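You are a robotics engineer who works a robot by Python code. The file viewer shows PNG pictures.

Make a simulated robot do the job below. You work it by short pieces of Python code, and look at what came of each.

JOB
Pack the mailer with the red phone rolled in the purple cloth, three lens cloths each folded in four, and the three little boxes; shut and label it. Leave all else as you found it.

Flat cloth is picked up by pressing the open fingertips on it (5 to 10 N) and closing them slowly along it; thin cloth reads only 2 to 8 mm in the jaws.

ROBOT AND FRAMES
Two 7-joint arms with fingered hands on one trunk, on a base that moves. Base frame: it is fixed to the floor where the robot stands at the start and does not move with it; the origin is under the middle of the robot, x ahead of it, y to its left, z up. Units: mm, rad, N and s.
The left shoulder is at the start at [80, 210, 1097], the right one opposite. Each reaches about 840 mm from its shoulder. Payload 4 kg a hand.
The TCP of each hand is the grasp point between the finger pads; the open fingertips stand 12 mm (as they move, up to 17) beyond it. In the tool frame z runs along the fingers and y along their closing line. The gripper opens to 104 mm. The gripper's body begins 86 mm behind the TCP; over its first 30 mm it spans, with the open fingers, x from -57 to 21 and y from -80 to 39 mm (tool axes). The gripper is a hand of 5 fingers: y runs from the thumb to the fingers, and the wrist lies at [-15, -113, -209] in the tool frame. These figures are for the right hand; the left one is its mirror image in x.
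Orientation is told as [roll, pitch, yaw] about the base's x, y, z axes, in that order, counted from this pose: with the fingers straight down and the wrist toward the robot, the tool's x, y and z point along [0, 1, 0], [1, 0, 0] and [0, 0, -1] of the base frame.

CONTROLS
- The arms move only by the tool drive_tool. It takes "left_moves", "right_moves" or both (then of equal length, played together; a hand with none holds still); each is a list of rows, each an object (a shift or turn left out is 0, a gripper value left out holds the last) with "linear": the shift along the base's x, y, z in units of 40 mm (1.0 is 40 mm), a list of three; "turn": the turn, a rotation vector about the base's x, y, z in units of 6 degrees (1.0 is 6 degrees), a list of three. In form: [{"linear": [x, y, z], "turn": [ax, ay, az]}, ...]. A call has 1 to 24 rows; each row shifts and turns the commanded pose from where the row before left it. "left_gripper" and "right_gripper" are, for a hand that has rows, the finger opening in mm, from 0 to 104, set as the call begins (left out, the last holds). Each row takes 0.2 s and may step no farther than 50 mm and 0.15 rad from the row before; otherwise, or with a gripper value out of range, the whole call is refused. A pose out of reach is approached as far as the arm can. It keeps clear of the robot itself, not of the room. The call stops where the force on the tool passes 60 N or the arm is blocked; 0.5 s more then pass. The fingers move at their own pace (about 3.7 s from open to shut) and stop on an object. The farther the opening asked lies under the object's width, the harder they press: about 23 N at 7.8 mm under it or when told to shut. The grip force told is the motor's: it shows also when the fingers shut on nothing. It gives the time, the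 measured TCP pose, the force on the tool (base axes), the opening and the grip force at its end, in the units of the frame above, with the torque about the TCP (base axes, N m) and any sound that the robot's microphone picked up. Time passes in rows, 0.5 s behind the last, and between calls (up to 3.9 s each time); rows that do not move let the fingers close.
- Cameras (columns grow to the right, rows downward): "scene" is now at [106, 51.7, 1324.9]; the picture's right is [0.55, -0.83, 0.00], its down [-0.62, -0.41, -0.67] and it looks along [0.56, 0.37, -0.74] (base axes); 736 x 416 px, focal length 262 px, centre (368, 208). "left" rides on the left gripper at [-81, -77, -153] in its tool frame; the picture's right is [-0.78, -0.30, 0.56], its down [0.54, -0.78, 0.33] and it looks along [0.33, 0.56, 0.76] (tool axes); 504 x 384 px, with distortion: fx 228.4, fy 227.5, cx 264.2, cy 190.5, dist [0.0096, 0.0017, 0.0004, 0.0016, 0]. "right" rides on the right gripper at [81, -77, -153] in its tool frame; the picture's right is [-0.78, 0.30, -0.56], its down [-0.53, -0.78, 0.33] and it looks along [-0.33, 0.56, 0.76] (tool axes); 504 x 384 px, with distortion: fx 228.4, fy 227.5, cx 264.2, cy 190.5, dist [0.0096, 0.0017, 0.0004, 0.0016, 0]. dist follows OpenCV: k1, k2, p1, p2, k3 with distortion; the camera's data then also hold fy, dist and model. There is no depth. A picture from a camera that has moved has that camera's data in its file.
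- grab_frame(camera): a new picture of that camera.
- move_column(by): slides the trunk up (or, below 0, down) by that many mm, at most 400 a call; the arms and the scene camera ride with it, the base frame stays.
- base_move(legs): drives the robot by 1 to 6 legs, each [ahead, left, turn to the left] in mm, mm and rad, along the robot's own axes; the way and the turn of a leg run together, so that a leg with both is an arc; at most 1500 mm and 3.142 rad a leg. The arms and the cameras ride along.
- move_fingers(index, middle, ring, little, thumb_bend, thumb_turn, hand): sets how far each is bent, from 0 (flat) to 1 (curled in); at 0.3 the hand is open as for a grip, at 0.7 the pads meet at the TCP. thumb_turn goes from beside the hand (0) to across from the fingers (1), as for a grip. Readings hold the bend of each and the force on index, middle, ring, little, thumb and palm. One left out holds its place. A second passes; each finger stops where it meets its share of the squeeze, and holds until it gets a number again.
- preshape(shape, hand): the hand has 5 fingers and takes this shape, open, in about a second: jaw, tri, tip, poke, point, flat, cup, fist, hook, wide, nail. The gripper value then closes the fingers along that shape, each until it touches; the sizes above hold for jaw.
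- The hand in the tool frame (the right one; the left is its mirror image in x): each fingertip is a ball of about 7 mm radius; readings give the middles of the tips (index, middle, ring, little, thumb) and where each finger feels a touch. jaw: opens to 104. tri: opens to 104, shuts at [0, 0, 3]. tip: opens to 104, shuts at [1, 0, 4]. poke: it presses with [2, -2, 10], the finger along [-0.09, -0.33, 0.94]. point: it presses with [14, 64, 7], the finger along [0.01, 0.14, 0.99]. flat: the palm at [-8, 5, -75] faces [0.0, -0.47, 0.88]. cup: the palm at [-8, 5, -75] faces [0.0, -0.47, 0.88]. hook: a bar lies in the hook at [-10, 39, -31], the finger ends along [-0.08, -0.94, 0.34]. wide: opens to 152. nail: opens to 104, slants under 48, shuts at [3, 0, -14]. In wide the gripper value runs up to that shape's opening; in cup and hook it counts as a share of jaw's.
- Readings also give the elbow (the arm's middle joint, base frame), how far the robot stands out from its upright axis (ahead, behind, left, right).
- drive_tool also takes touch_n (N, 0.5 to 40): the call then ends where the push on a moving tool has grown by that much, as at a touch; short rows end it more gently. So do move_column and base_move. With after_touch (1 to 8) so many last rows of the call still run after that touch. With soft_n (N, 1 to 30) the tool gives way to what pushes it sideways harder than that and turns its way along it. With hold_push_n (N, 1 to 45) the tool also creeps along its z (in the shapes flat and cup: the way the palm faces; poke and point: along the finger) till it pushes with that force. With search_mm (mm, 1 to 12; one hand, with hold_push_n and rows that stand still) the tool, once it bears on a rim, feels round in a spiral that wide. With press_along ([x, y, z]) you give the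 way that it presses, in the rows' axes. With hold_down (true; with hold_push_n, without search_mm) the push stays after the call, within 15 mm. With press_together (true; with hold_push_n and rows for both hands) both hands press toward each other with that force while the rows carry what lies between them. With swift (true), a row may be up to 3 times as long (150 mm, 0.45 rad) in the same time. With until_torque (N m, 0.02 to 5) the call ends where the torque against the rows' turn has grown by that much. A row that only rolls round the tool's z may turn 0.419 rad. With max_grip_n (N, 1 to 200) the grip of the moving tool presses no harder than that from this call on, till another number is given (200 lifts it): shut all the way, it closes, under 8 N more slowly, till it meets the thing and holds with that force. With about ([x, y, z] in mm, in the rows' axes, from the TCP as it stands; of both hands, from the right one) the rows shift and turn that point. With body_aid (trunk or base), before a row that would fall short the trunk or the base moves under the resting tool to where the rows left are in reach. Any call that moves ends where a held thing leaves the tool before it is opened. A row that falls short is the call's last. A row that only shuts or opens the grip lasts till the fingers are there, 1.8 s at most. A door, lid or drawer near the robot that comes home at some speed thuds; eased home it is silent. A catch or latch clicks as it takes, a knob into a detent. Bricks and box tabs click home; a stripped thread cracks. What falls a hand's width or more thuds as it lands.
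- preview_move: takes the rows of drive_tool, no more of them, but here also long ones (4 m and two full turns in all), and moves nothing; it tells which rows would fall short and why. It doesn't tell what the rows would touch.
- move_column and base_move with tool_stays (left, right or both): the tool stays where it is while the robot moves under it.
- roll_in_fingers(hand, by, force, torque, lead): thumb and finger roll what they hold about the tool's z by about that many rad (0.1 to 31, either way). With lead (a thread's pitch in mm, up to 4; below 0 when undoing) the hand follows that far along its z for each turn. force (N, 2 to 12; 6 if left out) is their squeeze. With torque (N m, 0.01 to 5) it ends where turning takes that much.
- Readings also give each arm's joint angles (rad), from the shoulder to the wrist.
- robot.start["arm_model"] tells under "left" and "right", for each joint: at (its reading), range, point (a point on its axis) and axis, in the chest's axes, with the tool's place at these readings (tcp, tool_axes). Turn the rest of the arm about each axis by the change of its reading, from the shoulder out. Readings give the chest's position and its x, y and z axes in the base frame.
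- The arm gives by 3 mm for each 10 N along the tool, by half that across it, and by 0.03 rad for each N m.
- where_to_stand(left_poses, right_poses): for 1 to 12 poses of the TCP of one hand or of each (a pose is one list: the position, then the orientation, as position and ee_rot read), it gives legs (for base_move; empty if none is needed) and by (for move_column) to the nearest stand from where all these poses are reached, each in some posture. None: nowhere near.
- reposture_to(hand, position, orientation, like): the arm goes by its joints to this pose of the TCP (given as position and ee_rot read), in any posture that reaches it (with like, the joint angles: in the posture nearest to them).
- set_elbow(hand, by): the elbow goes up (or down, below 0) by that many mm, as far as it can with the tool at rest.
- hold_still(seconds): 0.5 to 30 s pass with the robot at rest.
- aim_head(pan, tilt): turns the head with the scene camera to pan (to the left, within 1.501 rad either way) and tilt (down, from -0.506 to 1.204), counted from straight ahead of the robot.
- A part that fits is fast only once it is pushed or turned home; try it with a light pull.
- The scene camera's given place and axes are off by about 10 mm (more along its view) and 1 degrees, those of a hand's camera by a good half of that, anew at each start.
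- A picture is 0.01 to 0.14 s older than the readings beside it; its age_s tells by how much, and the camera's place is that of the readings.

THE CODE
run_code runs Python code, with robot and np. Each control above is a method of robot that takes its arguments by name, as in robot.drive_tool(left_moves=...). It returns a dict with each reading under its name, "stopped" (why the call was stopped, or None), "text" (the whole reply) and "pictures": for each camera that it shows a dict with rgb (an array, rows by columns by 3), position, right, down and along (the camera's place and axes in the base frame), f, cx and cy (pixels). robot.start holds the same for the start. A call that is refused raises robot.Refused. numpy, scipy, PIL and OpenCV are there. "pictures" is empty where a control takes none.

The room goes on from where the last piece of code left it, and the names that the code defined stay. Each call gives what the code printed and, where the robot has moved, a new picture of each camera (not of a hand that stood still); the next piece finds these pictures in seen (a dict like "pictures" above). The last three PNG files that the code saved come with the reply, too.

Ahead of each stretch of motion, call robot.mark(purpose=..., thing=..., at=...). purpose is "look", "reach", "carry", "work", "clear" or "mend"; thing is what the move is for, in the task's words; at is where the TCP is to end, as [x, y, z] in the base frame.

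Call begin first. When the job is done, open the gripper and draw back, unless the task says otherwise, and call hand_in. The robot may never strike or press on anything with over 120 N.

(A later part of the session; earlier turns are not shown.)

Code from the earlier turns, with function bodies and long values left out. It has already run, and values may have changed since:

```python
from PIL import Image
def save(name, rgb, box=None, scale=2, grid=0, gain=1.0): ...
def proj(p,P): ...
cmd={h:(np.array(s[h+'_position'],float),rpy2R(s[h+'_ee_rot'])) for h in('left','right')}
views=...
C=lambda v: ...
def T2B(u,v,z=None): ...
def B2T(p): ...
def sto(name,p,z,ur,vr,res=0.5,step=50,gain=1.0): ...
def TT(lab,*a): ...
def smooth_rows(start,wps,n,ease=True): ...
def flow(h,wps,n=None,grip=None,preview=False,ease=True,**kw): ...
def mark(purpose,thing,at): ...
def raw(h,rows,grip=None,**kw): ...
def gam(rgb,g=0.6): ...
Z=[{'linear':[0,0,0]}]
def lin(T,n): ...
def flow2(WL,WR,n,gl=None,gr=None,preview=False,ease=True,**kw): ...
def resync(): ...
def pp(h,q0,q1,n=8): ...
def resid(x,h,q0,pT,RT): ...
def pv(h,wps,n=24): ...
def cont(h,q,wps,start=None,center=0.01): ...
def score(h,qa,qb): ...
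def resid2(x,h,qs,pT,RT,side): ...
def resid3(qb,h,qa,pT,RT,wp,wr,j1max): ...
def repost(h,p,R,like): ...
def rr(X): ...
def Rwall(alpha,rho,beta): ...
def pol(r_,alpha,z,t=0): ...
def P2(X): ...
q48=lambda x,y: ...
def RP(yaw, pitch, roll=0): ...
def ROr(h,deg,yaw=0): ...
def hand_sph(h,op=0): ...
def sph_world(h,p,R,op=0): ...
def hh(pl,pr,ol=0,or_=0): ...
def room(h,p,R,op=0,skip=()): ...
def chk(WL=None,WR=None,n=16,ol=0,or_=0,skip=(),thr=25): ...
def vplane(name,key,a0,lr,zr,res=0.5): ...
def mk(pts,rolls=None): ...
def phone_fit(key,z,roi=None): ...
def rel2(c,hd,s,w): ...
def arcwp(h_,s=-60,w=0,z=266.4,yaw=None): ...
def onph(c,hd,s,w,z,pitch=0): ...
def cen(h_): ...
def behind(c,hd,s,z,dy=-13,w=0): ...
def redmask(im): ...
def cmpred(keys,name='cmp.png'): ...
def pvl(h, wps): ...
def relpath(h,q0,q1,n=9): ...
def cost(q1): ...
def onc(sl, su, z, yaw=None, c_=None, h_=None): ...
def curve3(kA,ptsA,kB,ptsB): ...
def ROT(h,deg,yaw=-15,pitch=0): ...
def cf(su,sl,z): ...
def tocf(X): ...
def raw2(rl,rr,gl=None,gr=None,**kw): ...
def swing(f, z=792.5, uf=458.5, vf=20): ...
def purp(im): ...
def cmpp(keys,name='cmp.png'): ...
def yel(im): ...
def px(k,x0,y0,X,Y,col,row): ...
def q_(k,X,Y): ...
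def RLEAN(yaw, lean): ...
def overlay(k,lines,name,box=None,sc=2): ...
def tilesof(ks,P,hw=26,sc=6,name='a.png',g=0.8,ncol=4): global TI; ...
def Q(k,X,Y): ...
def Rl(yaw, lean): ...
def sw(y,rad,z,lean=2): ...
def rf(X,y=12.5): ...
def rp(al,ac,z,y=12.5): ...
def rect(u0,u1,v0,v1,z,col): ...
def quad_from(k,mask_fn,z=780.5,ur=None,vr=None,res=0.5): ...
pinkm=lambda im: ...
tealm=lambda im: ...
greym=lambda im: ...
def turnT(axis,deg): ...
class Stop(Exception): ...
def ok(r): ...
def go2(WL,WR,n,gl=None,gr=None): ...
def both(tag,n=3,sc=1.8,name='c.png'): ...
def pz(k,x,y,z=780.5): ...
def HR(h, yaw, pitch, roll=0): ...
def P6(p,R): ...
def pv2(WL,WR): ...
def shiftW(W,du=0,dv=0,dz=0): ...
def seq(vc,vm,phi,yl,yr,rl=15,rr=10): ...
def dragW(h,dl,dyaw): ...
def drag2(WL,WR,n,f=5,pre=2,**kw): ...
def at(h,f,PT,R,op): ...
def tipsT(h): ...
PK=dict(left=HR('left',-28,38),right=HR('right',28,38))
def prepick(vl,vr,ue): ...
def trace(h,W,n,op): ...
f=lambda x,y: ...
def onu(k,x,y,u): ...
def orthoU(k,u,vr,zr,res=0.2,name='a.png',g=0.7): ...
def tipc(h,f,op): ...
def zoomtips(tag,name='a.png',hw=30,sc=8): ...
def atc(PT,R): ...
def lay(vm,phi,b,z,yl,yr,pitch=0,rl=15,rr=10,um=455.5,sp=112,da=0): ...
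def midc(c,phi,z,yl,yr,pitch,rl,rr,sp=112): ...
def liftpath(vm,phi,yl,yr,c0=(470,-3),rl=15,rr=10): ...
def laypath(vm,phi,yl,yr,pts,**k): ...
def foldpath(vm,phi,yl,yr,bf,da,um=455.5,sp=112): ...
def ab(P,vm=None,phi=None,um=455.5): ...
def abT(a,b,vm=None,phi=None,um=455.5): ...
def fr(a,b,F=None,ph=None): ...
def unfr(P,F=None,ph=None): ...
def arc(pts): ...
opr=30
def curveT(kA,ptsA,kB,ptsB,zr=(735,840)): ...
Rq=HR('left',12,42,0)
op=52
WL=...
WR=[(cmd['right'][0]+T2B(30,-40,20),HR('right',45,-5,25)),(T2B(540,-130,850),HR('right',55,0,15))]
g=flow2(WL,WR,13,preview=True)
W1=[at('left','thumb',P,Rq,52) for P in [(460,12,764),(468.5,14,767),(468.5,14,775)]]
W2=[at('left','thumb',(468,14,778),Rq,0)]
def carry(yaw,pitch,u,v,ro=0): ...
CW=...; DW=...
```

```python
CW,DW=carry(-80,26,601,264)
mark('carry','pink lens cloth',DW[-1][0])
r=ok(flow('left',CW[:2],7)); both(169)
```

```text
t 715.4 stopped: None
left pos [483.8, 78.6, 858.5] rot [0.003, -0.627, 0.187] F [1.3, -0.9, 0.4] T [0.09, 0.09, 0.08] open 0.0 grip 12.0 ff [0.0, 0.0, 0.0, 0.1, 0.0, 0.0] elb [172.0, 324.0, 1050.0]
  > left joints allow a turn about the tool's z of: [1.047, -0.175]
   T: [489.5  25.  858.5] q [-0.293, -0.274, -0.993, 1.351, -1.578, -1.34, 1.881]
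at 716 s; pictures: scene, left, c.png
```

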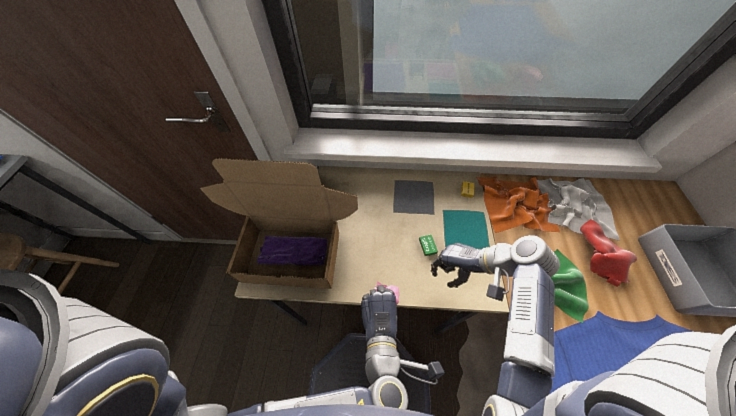

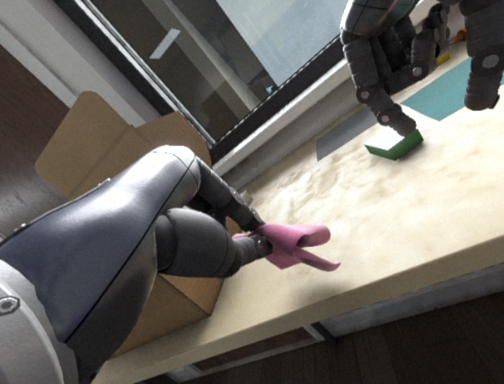

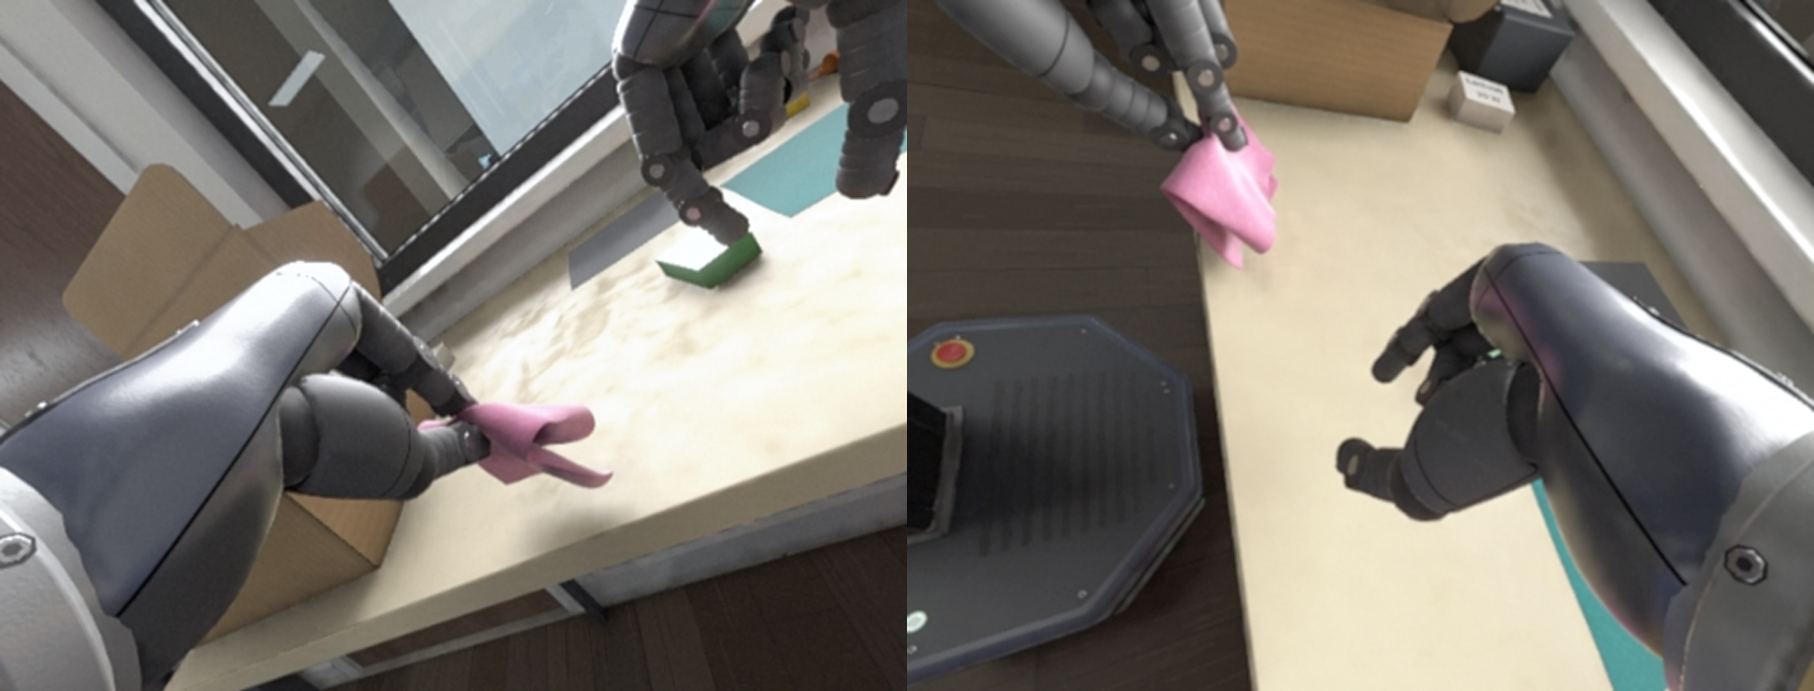

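```python
def drop(yaw,pitch,u,v,zs=796):
    d=np.array([np.cos(np.radians(yaw)),np.sin(np.radians(yaw))]); c=np.array([u,v])
    return [atc((*(c+s*d),z),HR('left',yaw,pitch+dp)) for s,z,dp in ((50,925,-2),(50,zs+68,-2),(32,zs+54,-1),(14,zs+38,0),(0,zs+24,1))]
DW=drop(-80,26,597,280)
W=[atc((525,95,940),HR('left',-28,29)),atc((585,205,958),HR('left',-70,26))]+DW[:2]
chk(W+DW[2:],None,24,0,opr,skip=('table',)); print(pv('left',W+DW[2:])); g=flow('left',W,18,preview=True)
if g:
    r=ok(flow('left',W,18)); both(170)
```

```text
hand-hand min (108, 7, 7) row 0 | tcp dist [163, 177, 201, 226, 250, 274, 300, 326, 352, 376, 370, 393, 416]
   left {'back': ((24, 3), 21), 'lid': ((15, 13), 19)}
   right {}
every row is in reach
18 rows, max step 31 mm 0.101 rad: every row is in reach
t 720.3 stopped: None
left pos [575.7, 297.3, 868.3] rot [0.0, -0.419, -1.295] F [1.7, 0.0, 1.3] T [0.22, 0.01, -0.23] open 0.0 grip 12.0 ff [0.0, 0.0, 0.0, 0.0, 0.1, 0.0] elb [263.0, 514.0, 1133.0]
  > left joints allow a turn about the tool's z of: [0.175, -0.873]
   T: [604.8 232.3 868.3] q [-1.785, -0.812, 1.262, 1.237, -1.058, 1.082, 1.299]
at 720 s; pictures: scene, left, c.png
```

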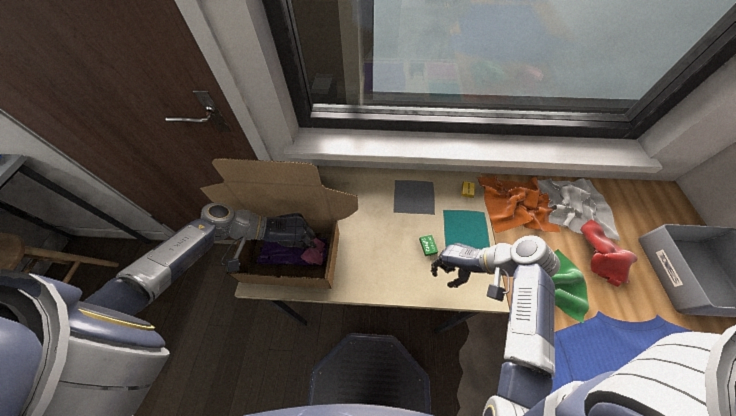

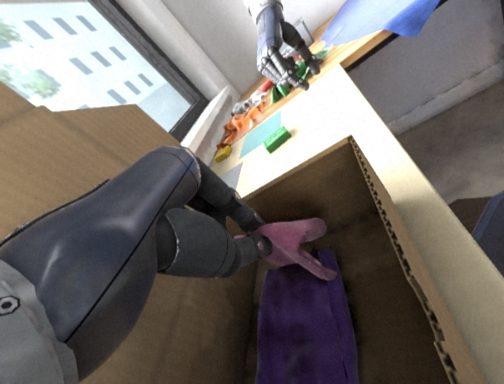

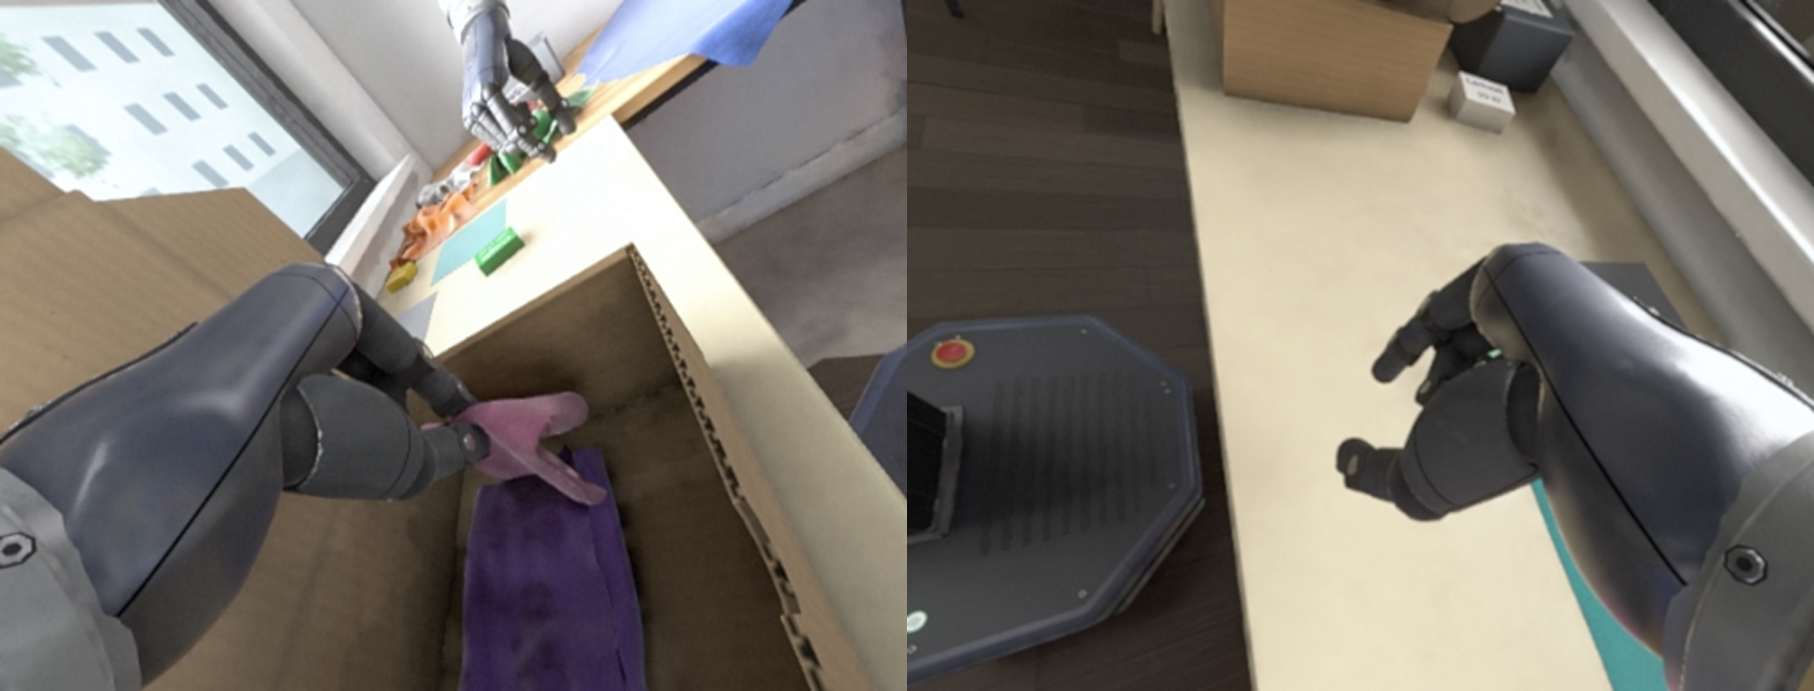

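```python
d=np.array([np.cos(np.radians(-80)),np.sin(np.radians(-80))]); c=np.array([599,280])
W=[atc((*(c+s*d),z),HR('left',-80,26+dp)) for s,z,dp in ((38,852,-1),(16,842,0),(-4,830,1),(-14,821,1))]
chk(W,None,9,0,opr,skip=('table',)); g=flow('left',W,9,preview=True)
if g:
    r=ok(flow('left',W,9)); both(171)
```

```text
hand-hand min (279, 7, 7) row 0 | tcp dist [369, 379, 396, 413, 427]
   left {'back': ((22, 12), 3), 'lid': ((15, 13), 0)}
   right {}
9 rows, max step 10 mm 0.010 rad: every row is in reach
t 722.6 stopped: None
left pos [560.3, 359.1, 825.6] rot [0.0, -0.469, -1.293] F [-0.4, 0.0, 2.9] T [0.27, -0.05, -0.05] open 0.0 grip 12.4 ff [0.1, 0.0, 0.0, 0.0, 0.0, 0.1] elb [271.0, 506.0, 1125.0]
  > left joints allow a turn about the tool's z of: [0.0, -3.142]
   T: [596.3 295.4 825.6] q [-1.829, -0.78, 1.335, 0.892, -0.948, 1.29, 1.016]
at 723 s; pictures: scene, left, c.png
```

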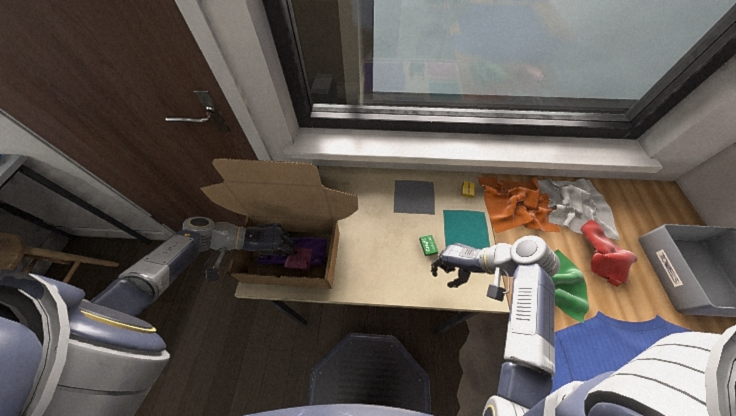

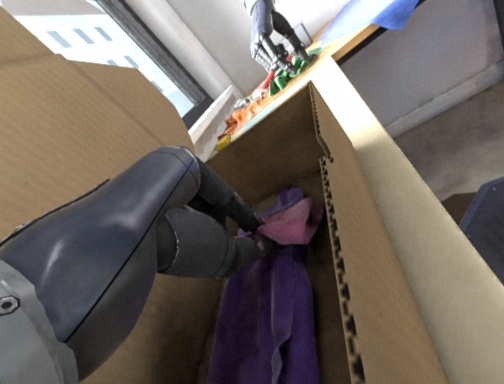

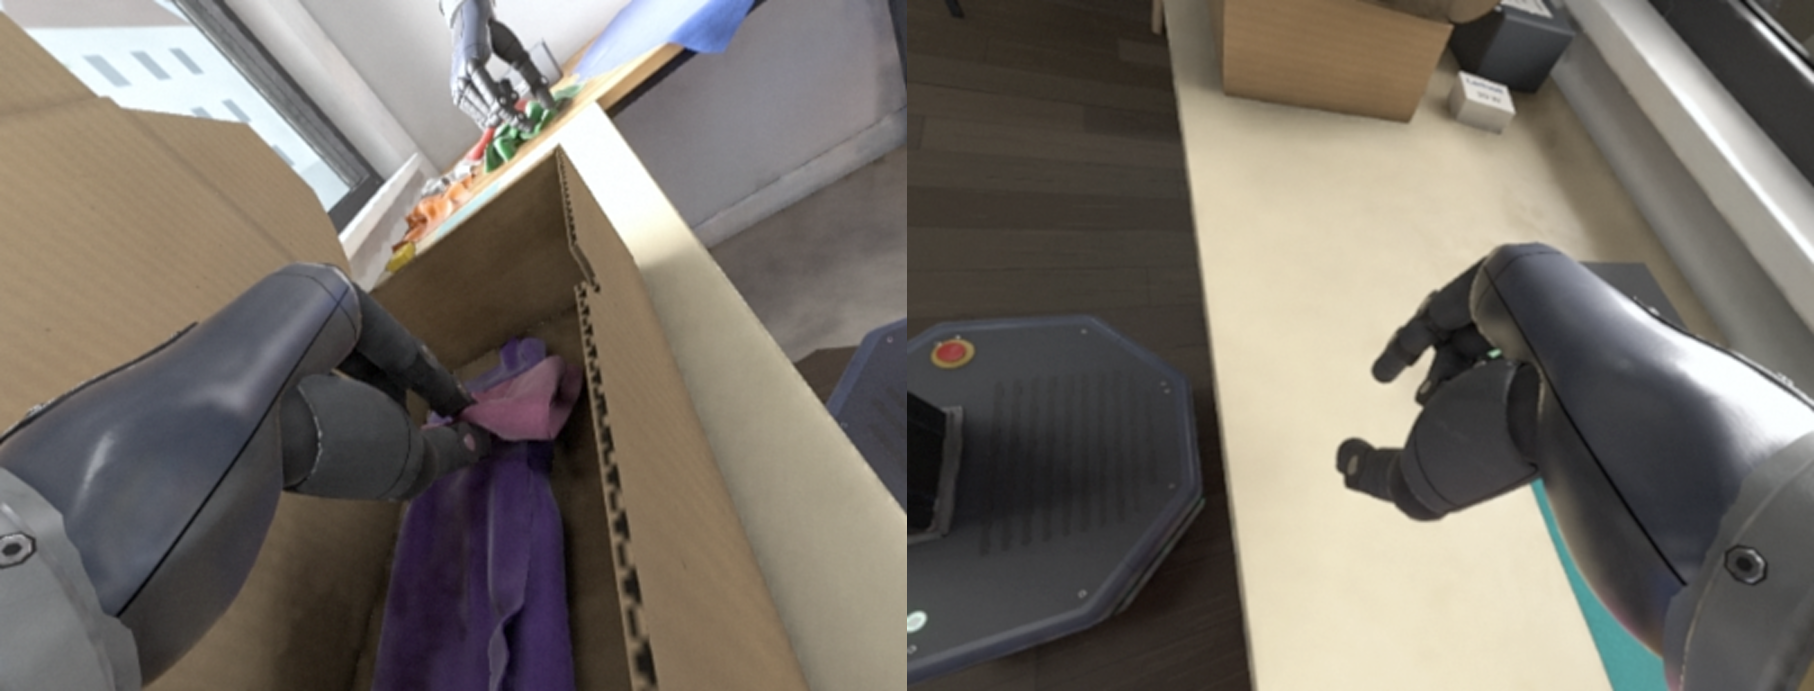

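```python
p,R=cmd['left']
mark('clear','pink lens cloth',p+T2B(0,0,110))
r=ok(flow('left',[(p+T2B(0,2,-4),R),(p+T2B(-1,10,-4),R)],4,grip=26))
W=[(p+T2B(-2,10,25),R),(p+T2B(-8,0,105),HR('left',-72,22))]
chk(W,None,8,26,opr,skip=('table',)); g=flow('left',W,7,preview=True)
if g: r=ok(flow('left',W,7))
both(172); save('a.png',gam(views['S172'][1]['rgb'],0.6),box=(215,205,355,300),scale=7)
save('b.png',gam(views['L172'][1]['rgb'],0.6),box=(220,200,420,384),scale=5)
```

```text
t 723.9 stopped: None
left pos [558.1, 368.7, 821.8] rot [0.002, -0.469, -1.293] F [1.0, -0.4, 1.9] T [0.24, 0.0, -0.2] open 28.9 grip 0.0 ff [0.0, 0.1, 0.0, 0.0, 0.0, 0.1] elb [274.0, 507.0, 1126.0]
  > left joints allow a turn about the tool's z of: [0.0, -1.571]
   T: [595.2 305.2 821.8] q [-1.841, -0.784, 1.342, 0.85, -0.935, 1.314, 0.988]
hand-hand min (346, 6, 7) row 8 | tcp dist [440, 439, 438, 436, 436]
   left {'front': ((24, 25), 0), 'leftw': ((20, 22), 0)}
   right {}
7 rows, max step 19 mm 0.039 rad: every row is in reach
t 725.7 stopped: None
left pos [551.6, 357.7, 931.2] rot [-0.003, -0.381, -1.148] F [0.1, -0.2, -0.3] T [0.02, -0.12, 0.11] open 28.9 grip 0.0 ff [0.1, 0.0, 0.0, 0.0, 0.0, 0.1] elb [198.0, 526.0, 1158.0]
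  > left joints allow a turn about the tool's z of: [0.698, -0.873]
   T: [587.5 295.  931.2] q [-1.508, -0.918, 1.278, 1.478, -1.131, 1.127, 1.492]
at 726 s; pictures: scene, left, c.png, a.png, b.png
```

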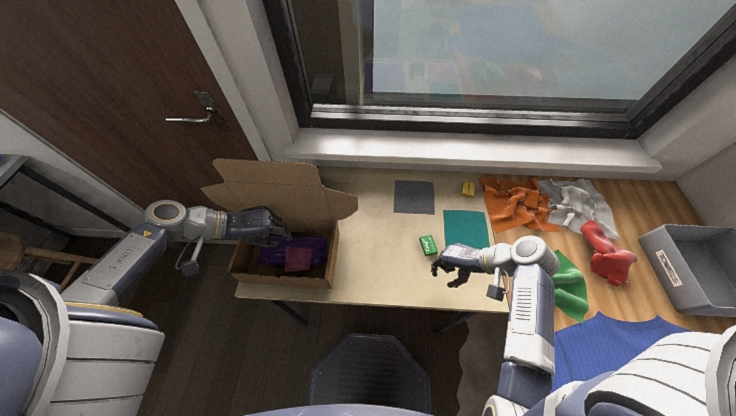

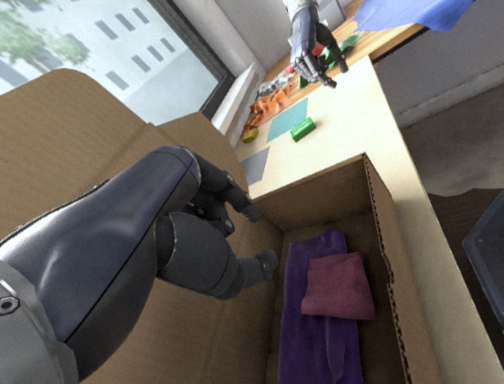

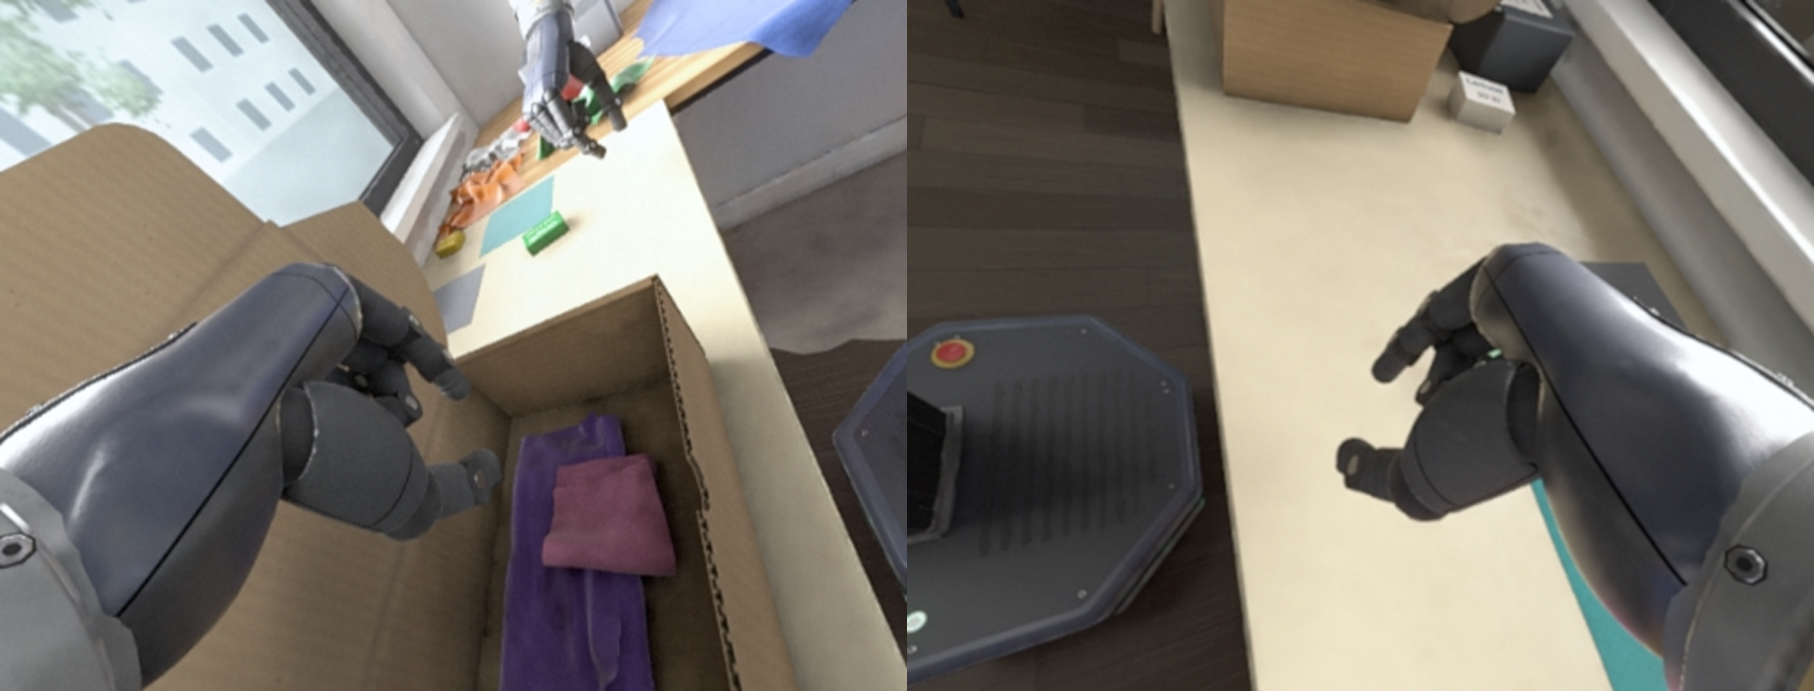

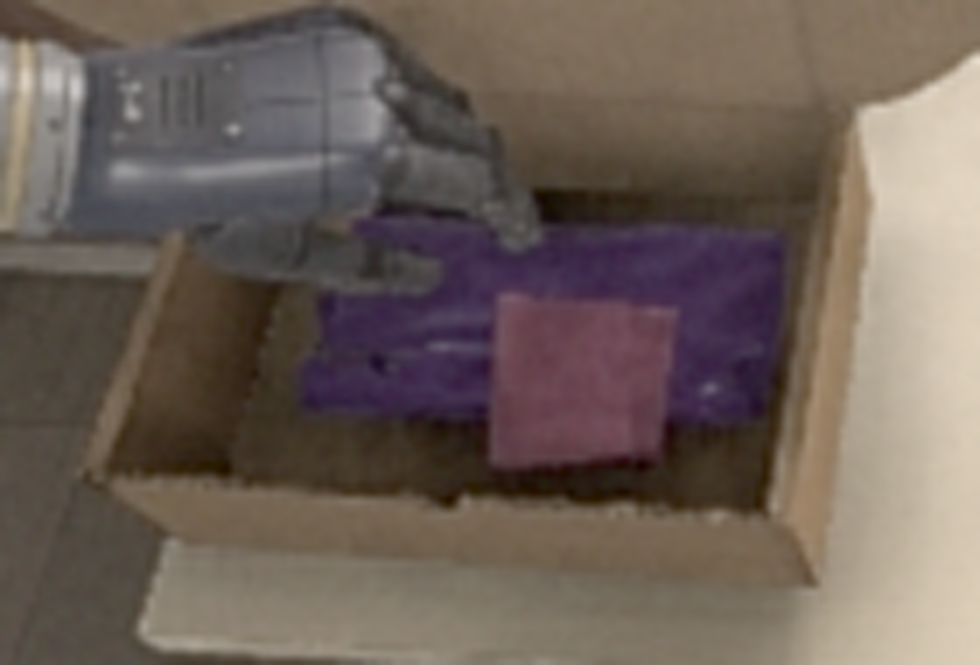

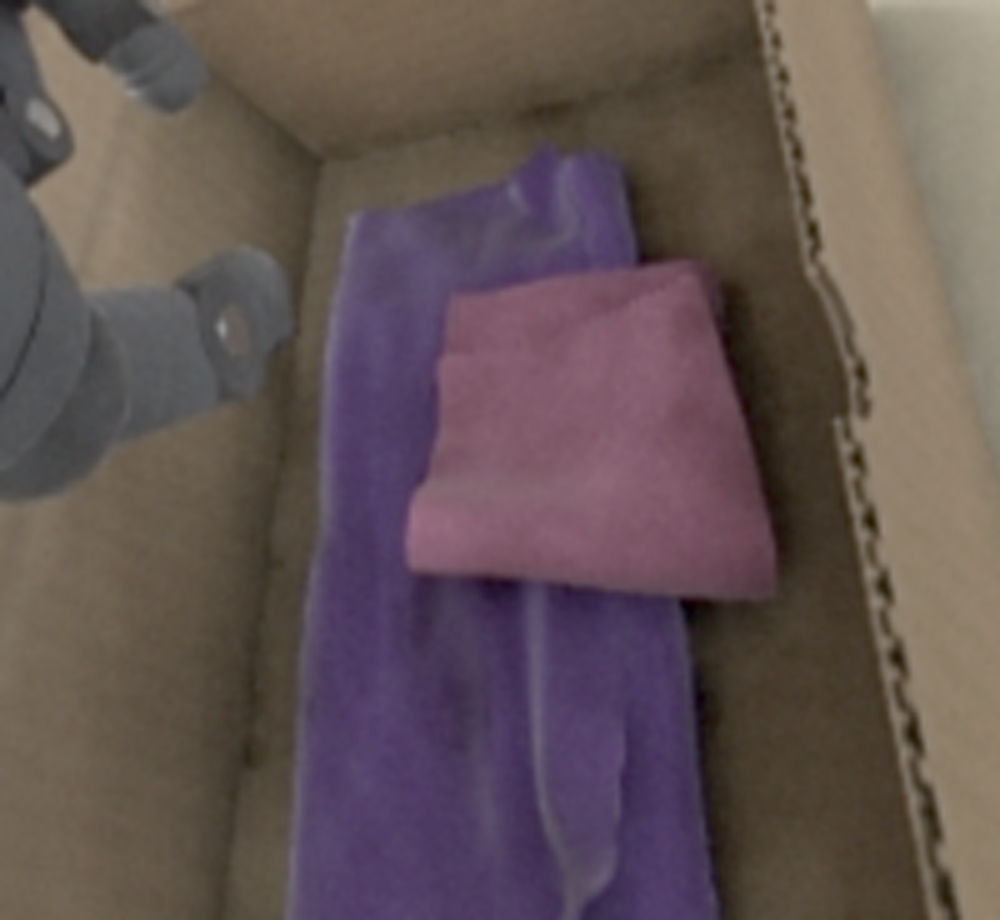

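```python
print(quad_from('S172',tealm,780.5,(640,830),(-330,-140)),quad_from('L143',tealm,780.5,(640,830),(-330,-140)) )
print(quad_from('L145',tealm,780.5,(640,830),(-330,-140)))
RD=HR('right',22,-6,12); opd=18
WR=[(T2B(620,-165,850),HR('right',35,-3,14)),at('right','index',(697,-186,812),RD,opd),at('right','index',(697,-186,791),RD,opd)]
WL=[(T2B(545,270,940),HR('left',-55,22)),(T2B(470,200,915),HR('left',-38,25)),(T2B(440,165,860),HR('left',-30,30))]
chk(WL,WR,14,29,opd); flow2(WL,WR,14,preview=True)
DR=[at('right','index',(u,v,787.3),RD,opd) for u,v in ((565,-176),(517,-150),(505,-60),(491,45))]
WLp=[WL[-1]]*4+[at('left','thumb',(443,66,756),PK['left'],46)]
print(pv2(WL+WLp,WR+DR+[at('right','thumb',(443,-66,756),PK['right'],46)]))
```

```text
(array([[ 667.6, -163.7],
       [ 804.1, -167.9],
       [ 799.9, -305. ],
       [ 663.4, -300.8]], dtype=float32), (137.1, 136.6), 0.92, array([ 733.7, -234.3], dtype=float32)) None
(array([[ 663. , -162.5],
       [ 802. , -162.5],
       [ 802. , -306. ],
       [ 663. , -306. ]], dtype=float32), (143.5, 139.0), 0.94, array([ 732.5, -234.2], dtype=float32))
hand-hand min (322, 7, 25) row 14 | tcp dist [436, 437, 435, 433, 427, 439, 443, 438]
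   left {}
   right {'table': ((1, 1), 14)}
max step 25 mm 0.066 rad: every row is in reach
every row is in reach
left fingertips at the last pose, as now bent (base frame): [[470.0, 100.0, 788.0], [426.0, 126.0, 813.0], [426.0, 144.0, 817.0], [425.0, 156.0, 822.0], [439.0, 112.0, 762.0]]
right fingertips at the last pose, as now bent (base frame): [[482.0, 6.0, 787.0], [443.0, -30.0, 811.0], [446.0, -48.0, 816.0], [449.0, -60.0, 820.0], [452.0, -14.0, 760.0]]
at 726 s; pictures: scene
```

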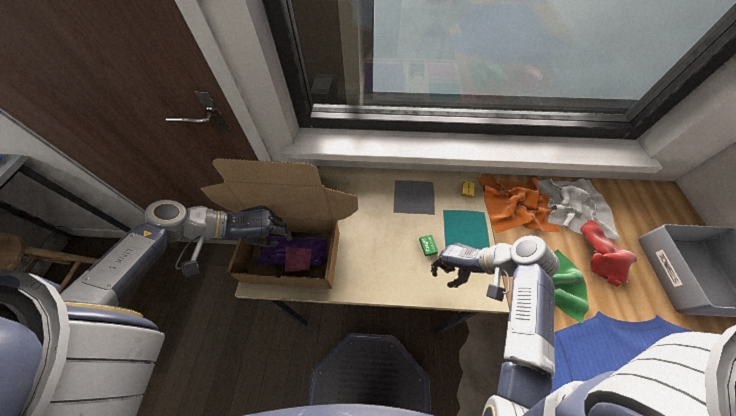

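```python
mark('reach','teal lens cloth',WR[-1][0])
r=go2(WL,WR,13,gl=46,gr=opd)
def drag1(h,W,n,f=5,pre=3):
    rows,_,_=smooth_rows(cmd[h],W,n)
    return ok(raw(h,lin((0,0,-2),1)+Z*(pre-1)+rows,hold_push_n=f,press_along=[0,0,-1]))
z0=B2T(cmd['right'][0]+RD@tipc('right','index',opd))[2]
DR=[at('right','index',(u,v,z0),RD,opd) for u,v in ((565,-176),(519,-152),(506,-60),(498,20),(490,45.5))]
mark('carry','teal lens cloth',DR[-1][0])
r=drag1('right',DR,21)
print(tipsT('right')); both(173); sto('a.png',C('S173'),780.5,(430,640),(-110,110),0.3,20)
```

```text
t 728.9 stopped: None
left pos [418.9, 212.0, 861.5] rot [0.005, -0.522, -0.424] F [-0.3, -0.2, 0.8] T [0.07, -0.11, 0.03] open 45.4 grip 0.0 ff [0.0, 0.1, 0.0, 0.0, 0.0, 0.0] elb [7.0, 269.0, 1173.0]
right pos [699.4, -117.7, 795.5] rot [0.211, 0.1, 0.515] F [-0.2, -0.5, 1.2] T [-0.09, 0.17, 0.2] open 16.9 grip 0.0 ff [0.0, 0.1, 0.1, 0.0, 0.0, 0.1] elb [382.0, -77.0, 1048.0]
  > left joints allow a turn about the tool's z of: [3.316, -0.524]
  > right joints allow a turn about the tool's z of: [2.618, -1.222]
   left T: [439.6 164.8 861.5] q [-0.033, -0.937, 0.07, 1.768, -1.084, 0.595, 0.826]
   right T: [ 682.3 -193.7  795.5] q [-0.283, 0.339, 0.941, 1.161, 0.311, -1.25, -1.051]
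t 734.2 stopped: None
right pos [468.5, 90.5, 794.2] rot [0.211, 0.096, 0.513] F [-0.6, -0.7, 6.5] T [-0.11, -0.09, 0.03] open 16.6 grip 0.0 ff [0.1, 0.0, 0.0, 0.0, 0.0, 0.0] elb [179.0, -181.0, 1068.0]
  > right joints allow a turn about the tool's z of: [2.967, -3.142]
   tips [[-0.1, 16.0, 4.3], [-8.0, -3.4, -47.0], [-25.1, -6.0, -55.9], [-36.1, -8.6, -62.1], [0.6, -17.1, 3.0]] touch None 
   T: [475.6  38.5 794.2]
(array([489.6,  45.4, 788.5]), array([459.2,  32.9, 793. ]))
at 734 s; pictures: scene, right, left, c.png, a.png
```

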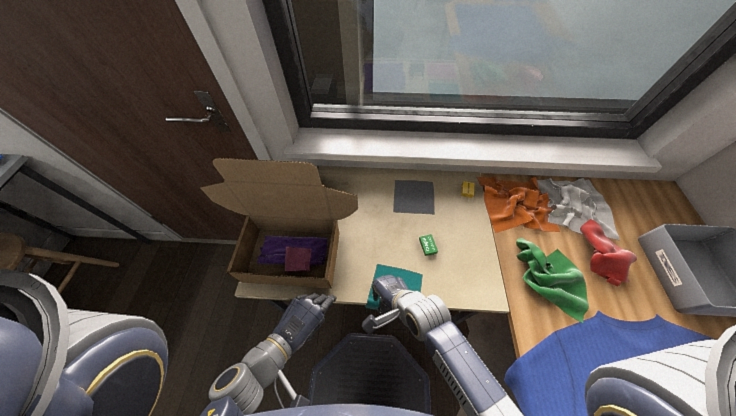

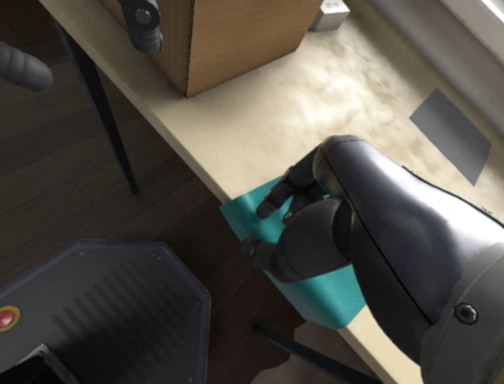

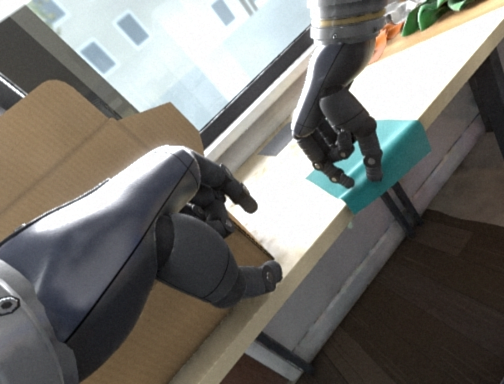

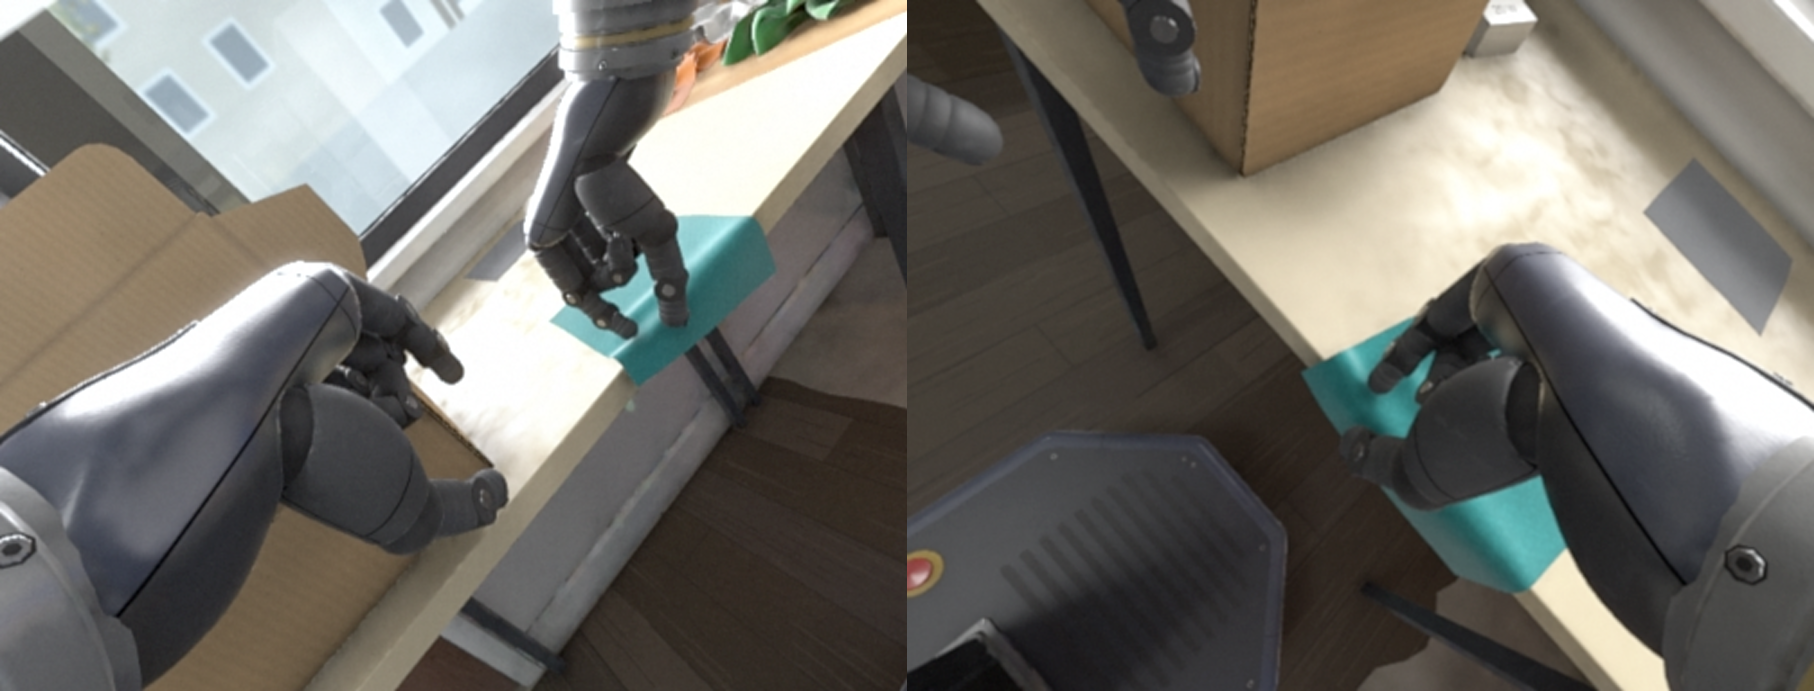

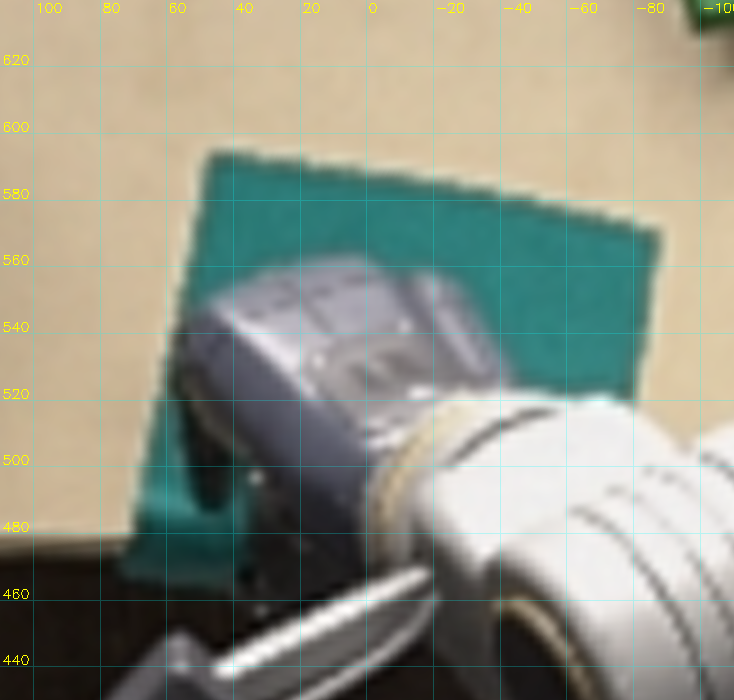

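```python
resync()
r=ok(flow('right',[(cmd['right'][0]+T2B(0,0,11),RD)],2))
RD2=HR('right',22,-6,14)
WR=[at('right','index',(510,-10,812),RD2,opd),at('right','index',(528,-57,803),RD2,opd),at('right','index',(528,-58,790.5),RD2,opd)]
WL=[(T2B(440,130,830),HR('left',-29,34)),at('left','thumb',(425,100,780),PK['left'],46)]
chk(WL,WR,9,46,opd); g=flow2(WL,WR,9,preview=True)
if g:
    mark('mend','teal lens cloth',WR[-1][0])
    r=go2(WL,WR,9)
    z0=B2T(cmd['right'][0]+RD2@tipc('right','index',opd))[2]
    r=drag1('right',[at('right','index',(548,-53,z0),HR('right',32,-6,14),opd)],4)
    print(tipsT('right')); both(174); sto('a.png',C('S174'),780.5,(430,640),(-110,110),0.3,20)
    Image.fromarray(orthoU('L174',470,(-100,100),(735,800),res=0.2,name=None)).save('b.png')
```

```text
t 735.3 stopped: None
right pos [467.6, 89.6, 802.9] rot [0.206, 0.112, 0.513] F [-0.4, 0.7, 1.5] T [-0.35, 0.11, 0.01] open 17.1 grip 0.1 ff [0.0, 0.1, 0.1, 0.0, 0.0, 0.0] elb [179.0, -181.0, 1068.0]
  > right joints allow a turn about the tool's z of: [2.967, -3.316]
   T: [474.6  37.7 802.9] q [-0.251, -0.417, -0.274, 1.731, 0.024, -0.775, 0.138]
hand-hand min (70, 14, 25) row 0 | tcp dist [143, 147, 157, 175, 175]
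   left {'front': ((21, 12), 3), 'rightw': ((21, 12), 3)}
   right {'table': ((0, 2), 9)}
max step 20 mm 0.020 rad: every row is in reach
t 738.4 stopped: None
left pos [432.6, 138.5, 800.3] rot [-0.005, -0.658, -0.375] F [0.9, 1.3, 1.1] T [0.05, 0.13, -0.27] open 45.4 grip 0.2 ff [0.0, 0.0, 0.0, 0.0, 0.0, 0.0] elb [53.0, 205.0, 1133.0]
right pos [517.9, -10.5, 793.8] rot [0.241, 0.105, 0.517] F [0.3, -1.1, 2.4] T [0.05, 0.12, 0.12] open 18.6 grip 0.1 ff [0.1, 0.0, 0.0, 0.0, 0.1, 0.1] elb [183.0, -178.0, 1066.0]
  > left joints allow a turn about the tool's z of: [2.793, 0.0]
  > right joints allow a turn about the tool's z of: [2.793, -2.967]
   left T: [445.2  90.2 800.3] q [0.297, -0.771, -0.157, 1.353, -0.909, 0.81, 0.396]
   right T: [513.6 -67.3 793.8] q [-0.309, -0.398, 0.195, 1.689, 0.531, -0.866, -0.424]
t 740.3 stopped: None
right pos [538.1, -4.8, 794.1] rot [0.246, 0.106, 0.693] F [-1.4, -1.2, 4.5] T [-0.08, 0.05, 0.05] open 17.4 grip 0.1 ff [0.1, 0.0, 0.0, 0.0, 0.0, 0.1] elb [217.0, -165.0, 1051.0]
  > right joints allow a turn about the tool's z of: [2.618, -2.793]
   tips [[-0.1, 16.0, 4.3], [-8.0, -3.4, -47.0], [-25.1, -6.0, -55.9], [-36.1, -8.6, -62.1], [0.6, -17.1, 3.0]] touch None 
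   T: [534.3 -63.8 794.1]
(array([546.7, -54.5, 788.2]), array([519.2, -72.2, 793.2]))
at 741 s; pictures: scene, right, left, c.png, a.png, b.png
```

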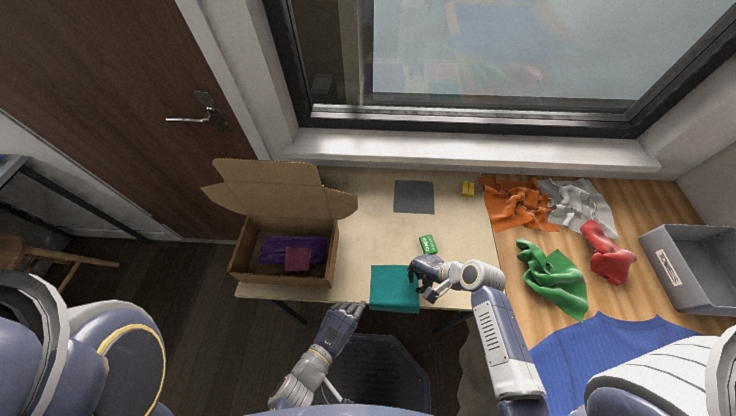

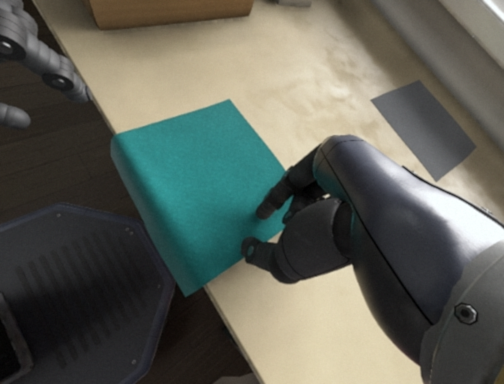

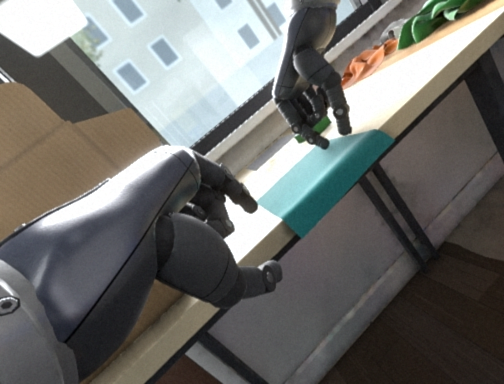

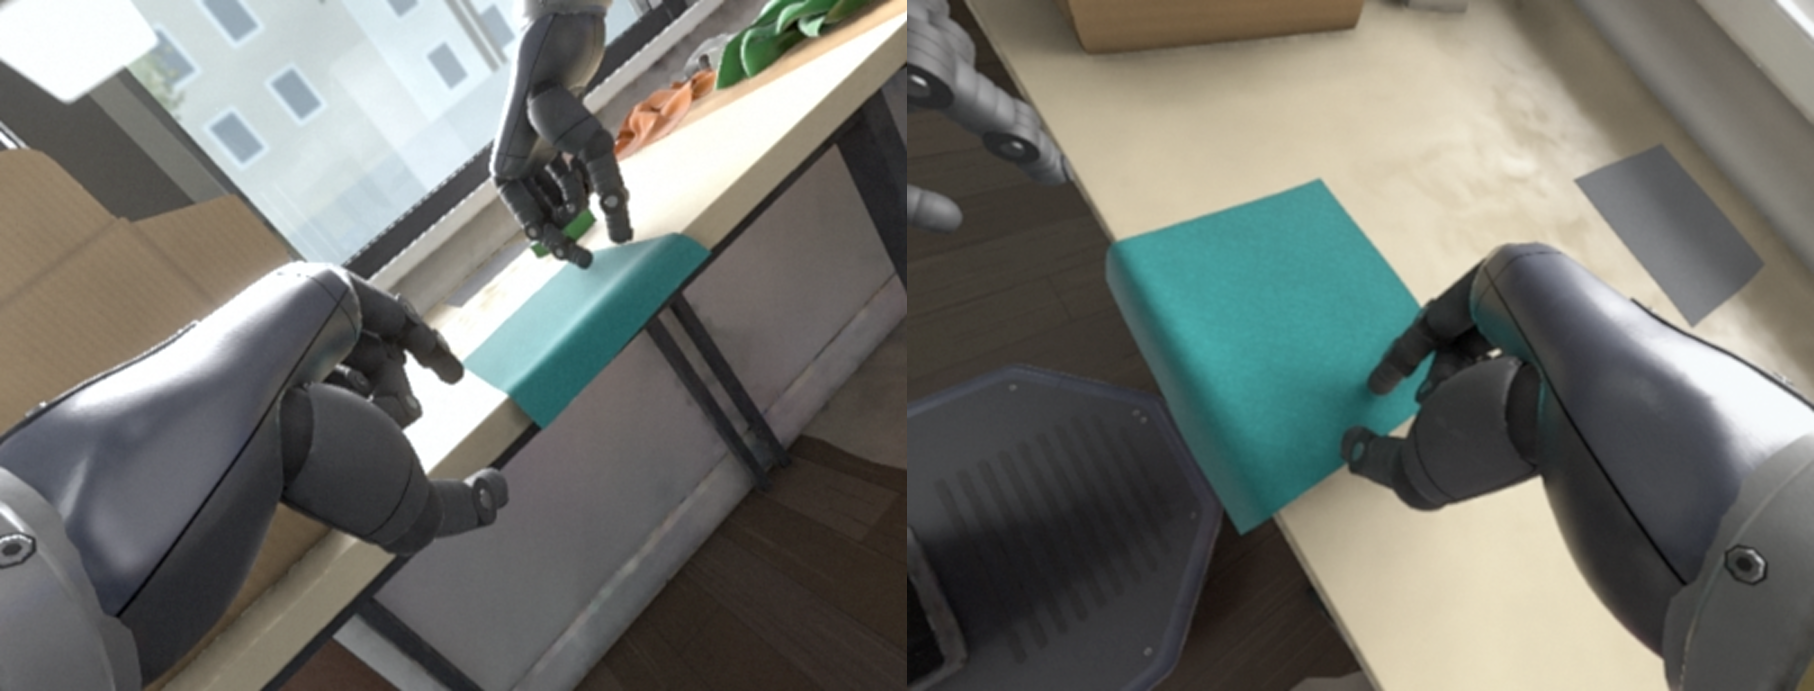

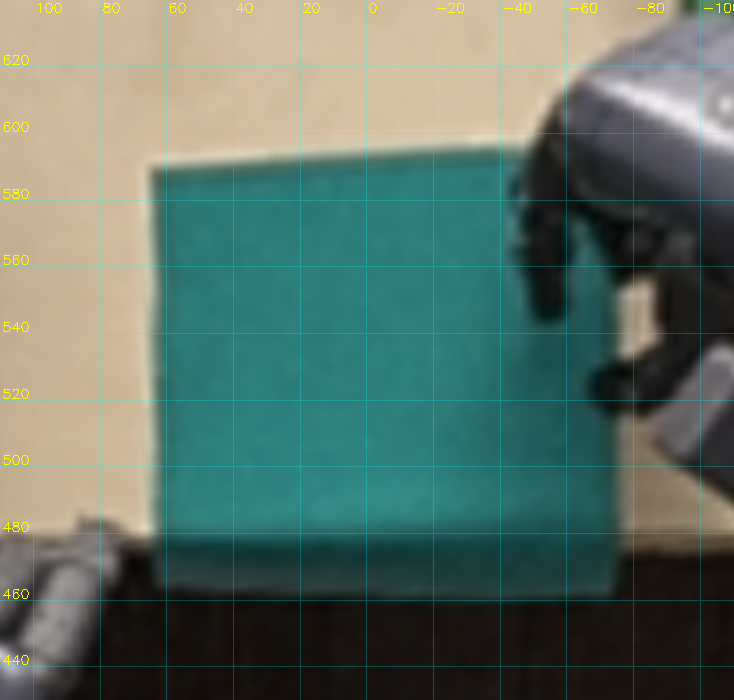

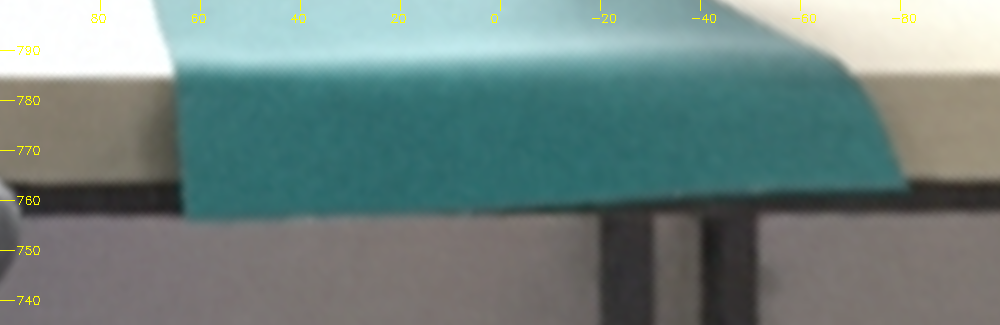

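```python
TT('NR',('L174',*f(711,251)),('R174',*f(1241-907,534)))
for u in (466,468,470): print(onu('L174',*f(542,429),u), pz('S174',*proj(C('S174'),T2B(463,62.5,780.5))[0],758))
```

```text
NR [464.1 -76.4 766.4] [0.3, 0.3]
[466.   63.8 758.9] [467.3  62.8 758. ]
[468.   63.5 757.7] [467.3  62.8 758. ]
[470.   63.3 756.5] [467.3  62.8 758. ]
at 741 s; pictures: none, as the robot has not moved
```

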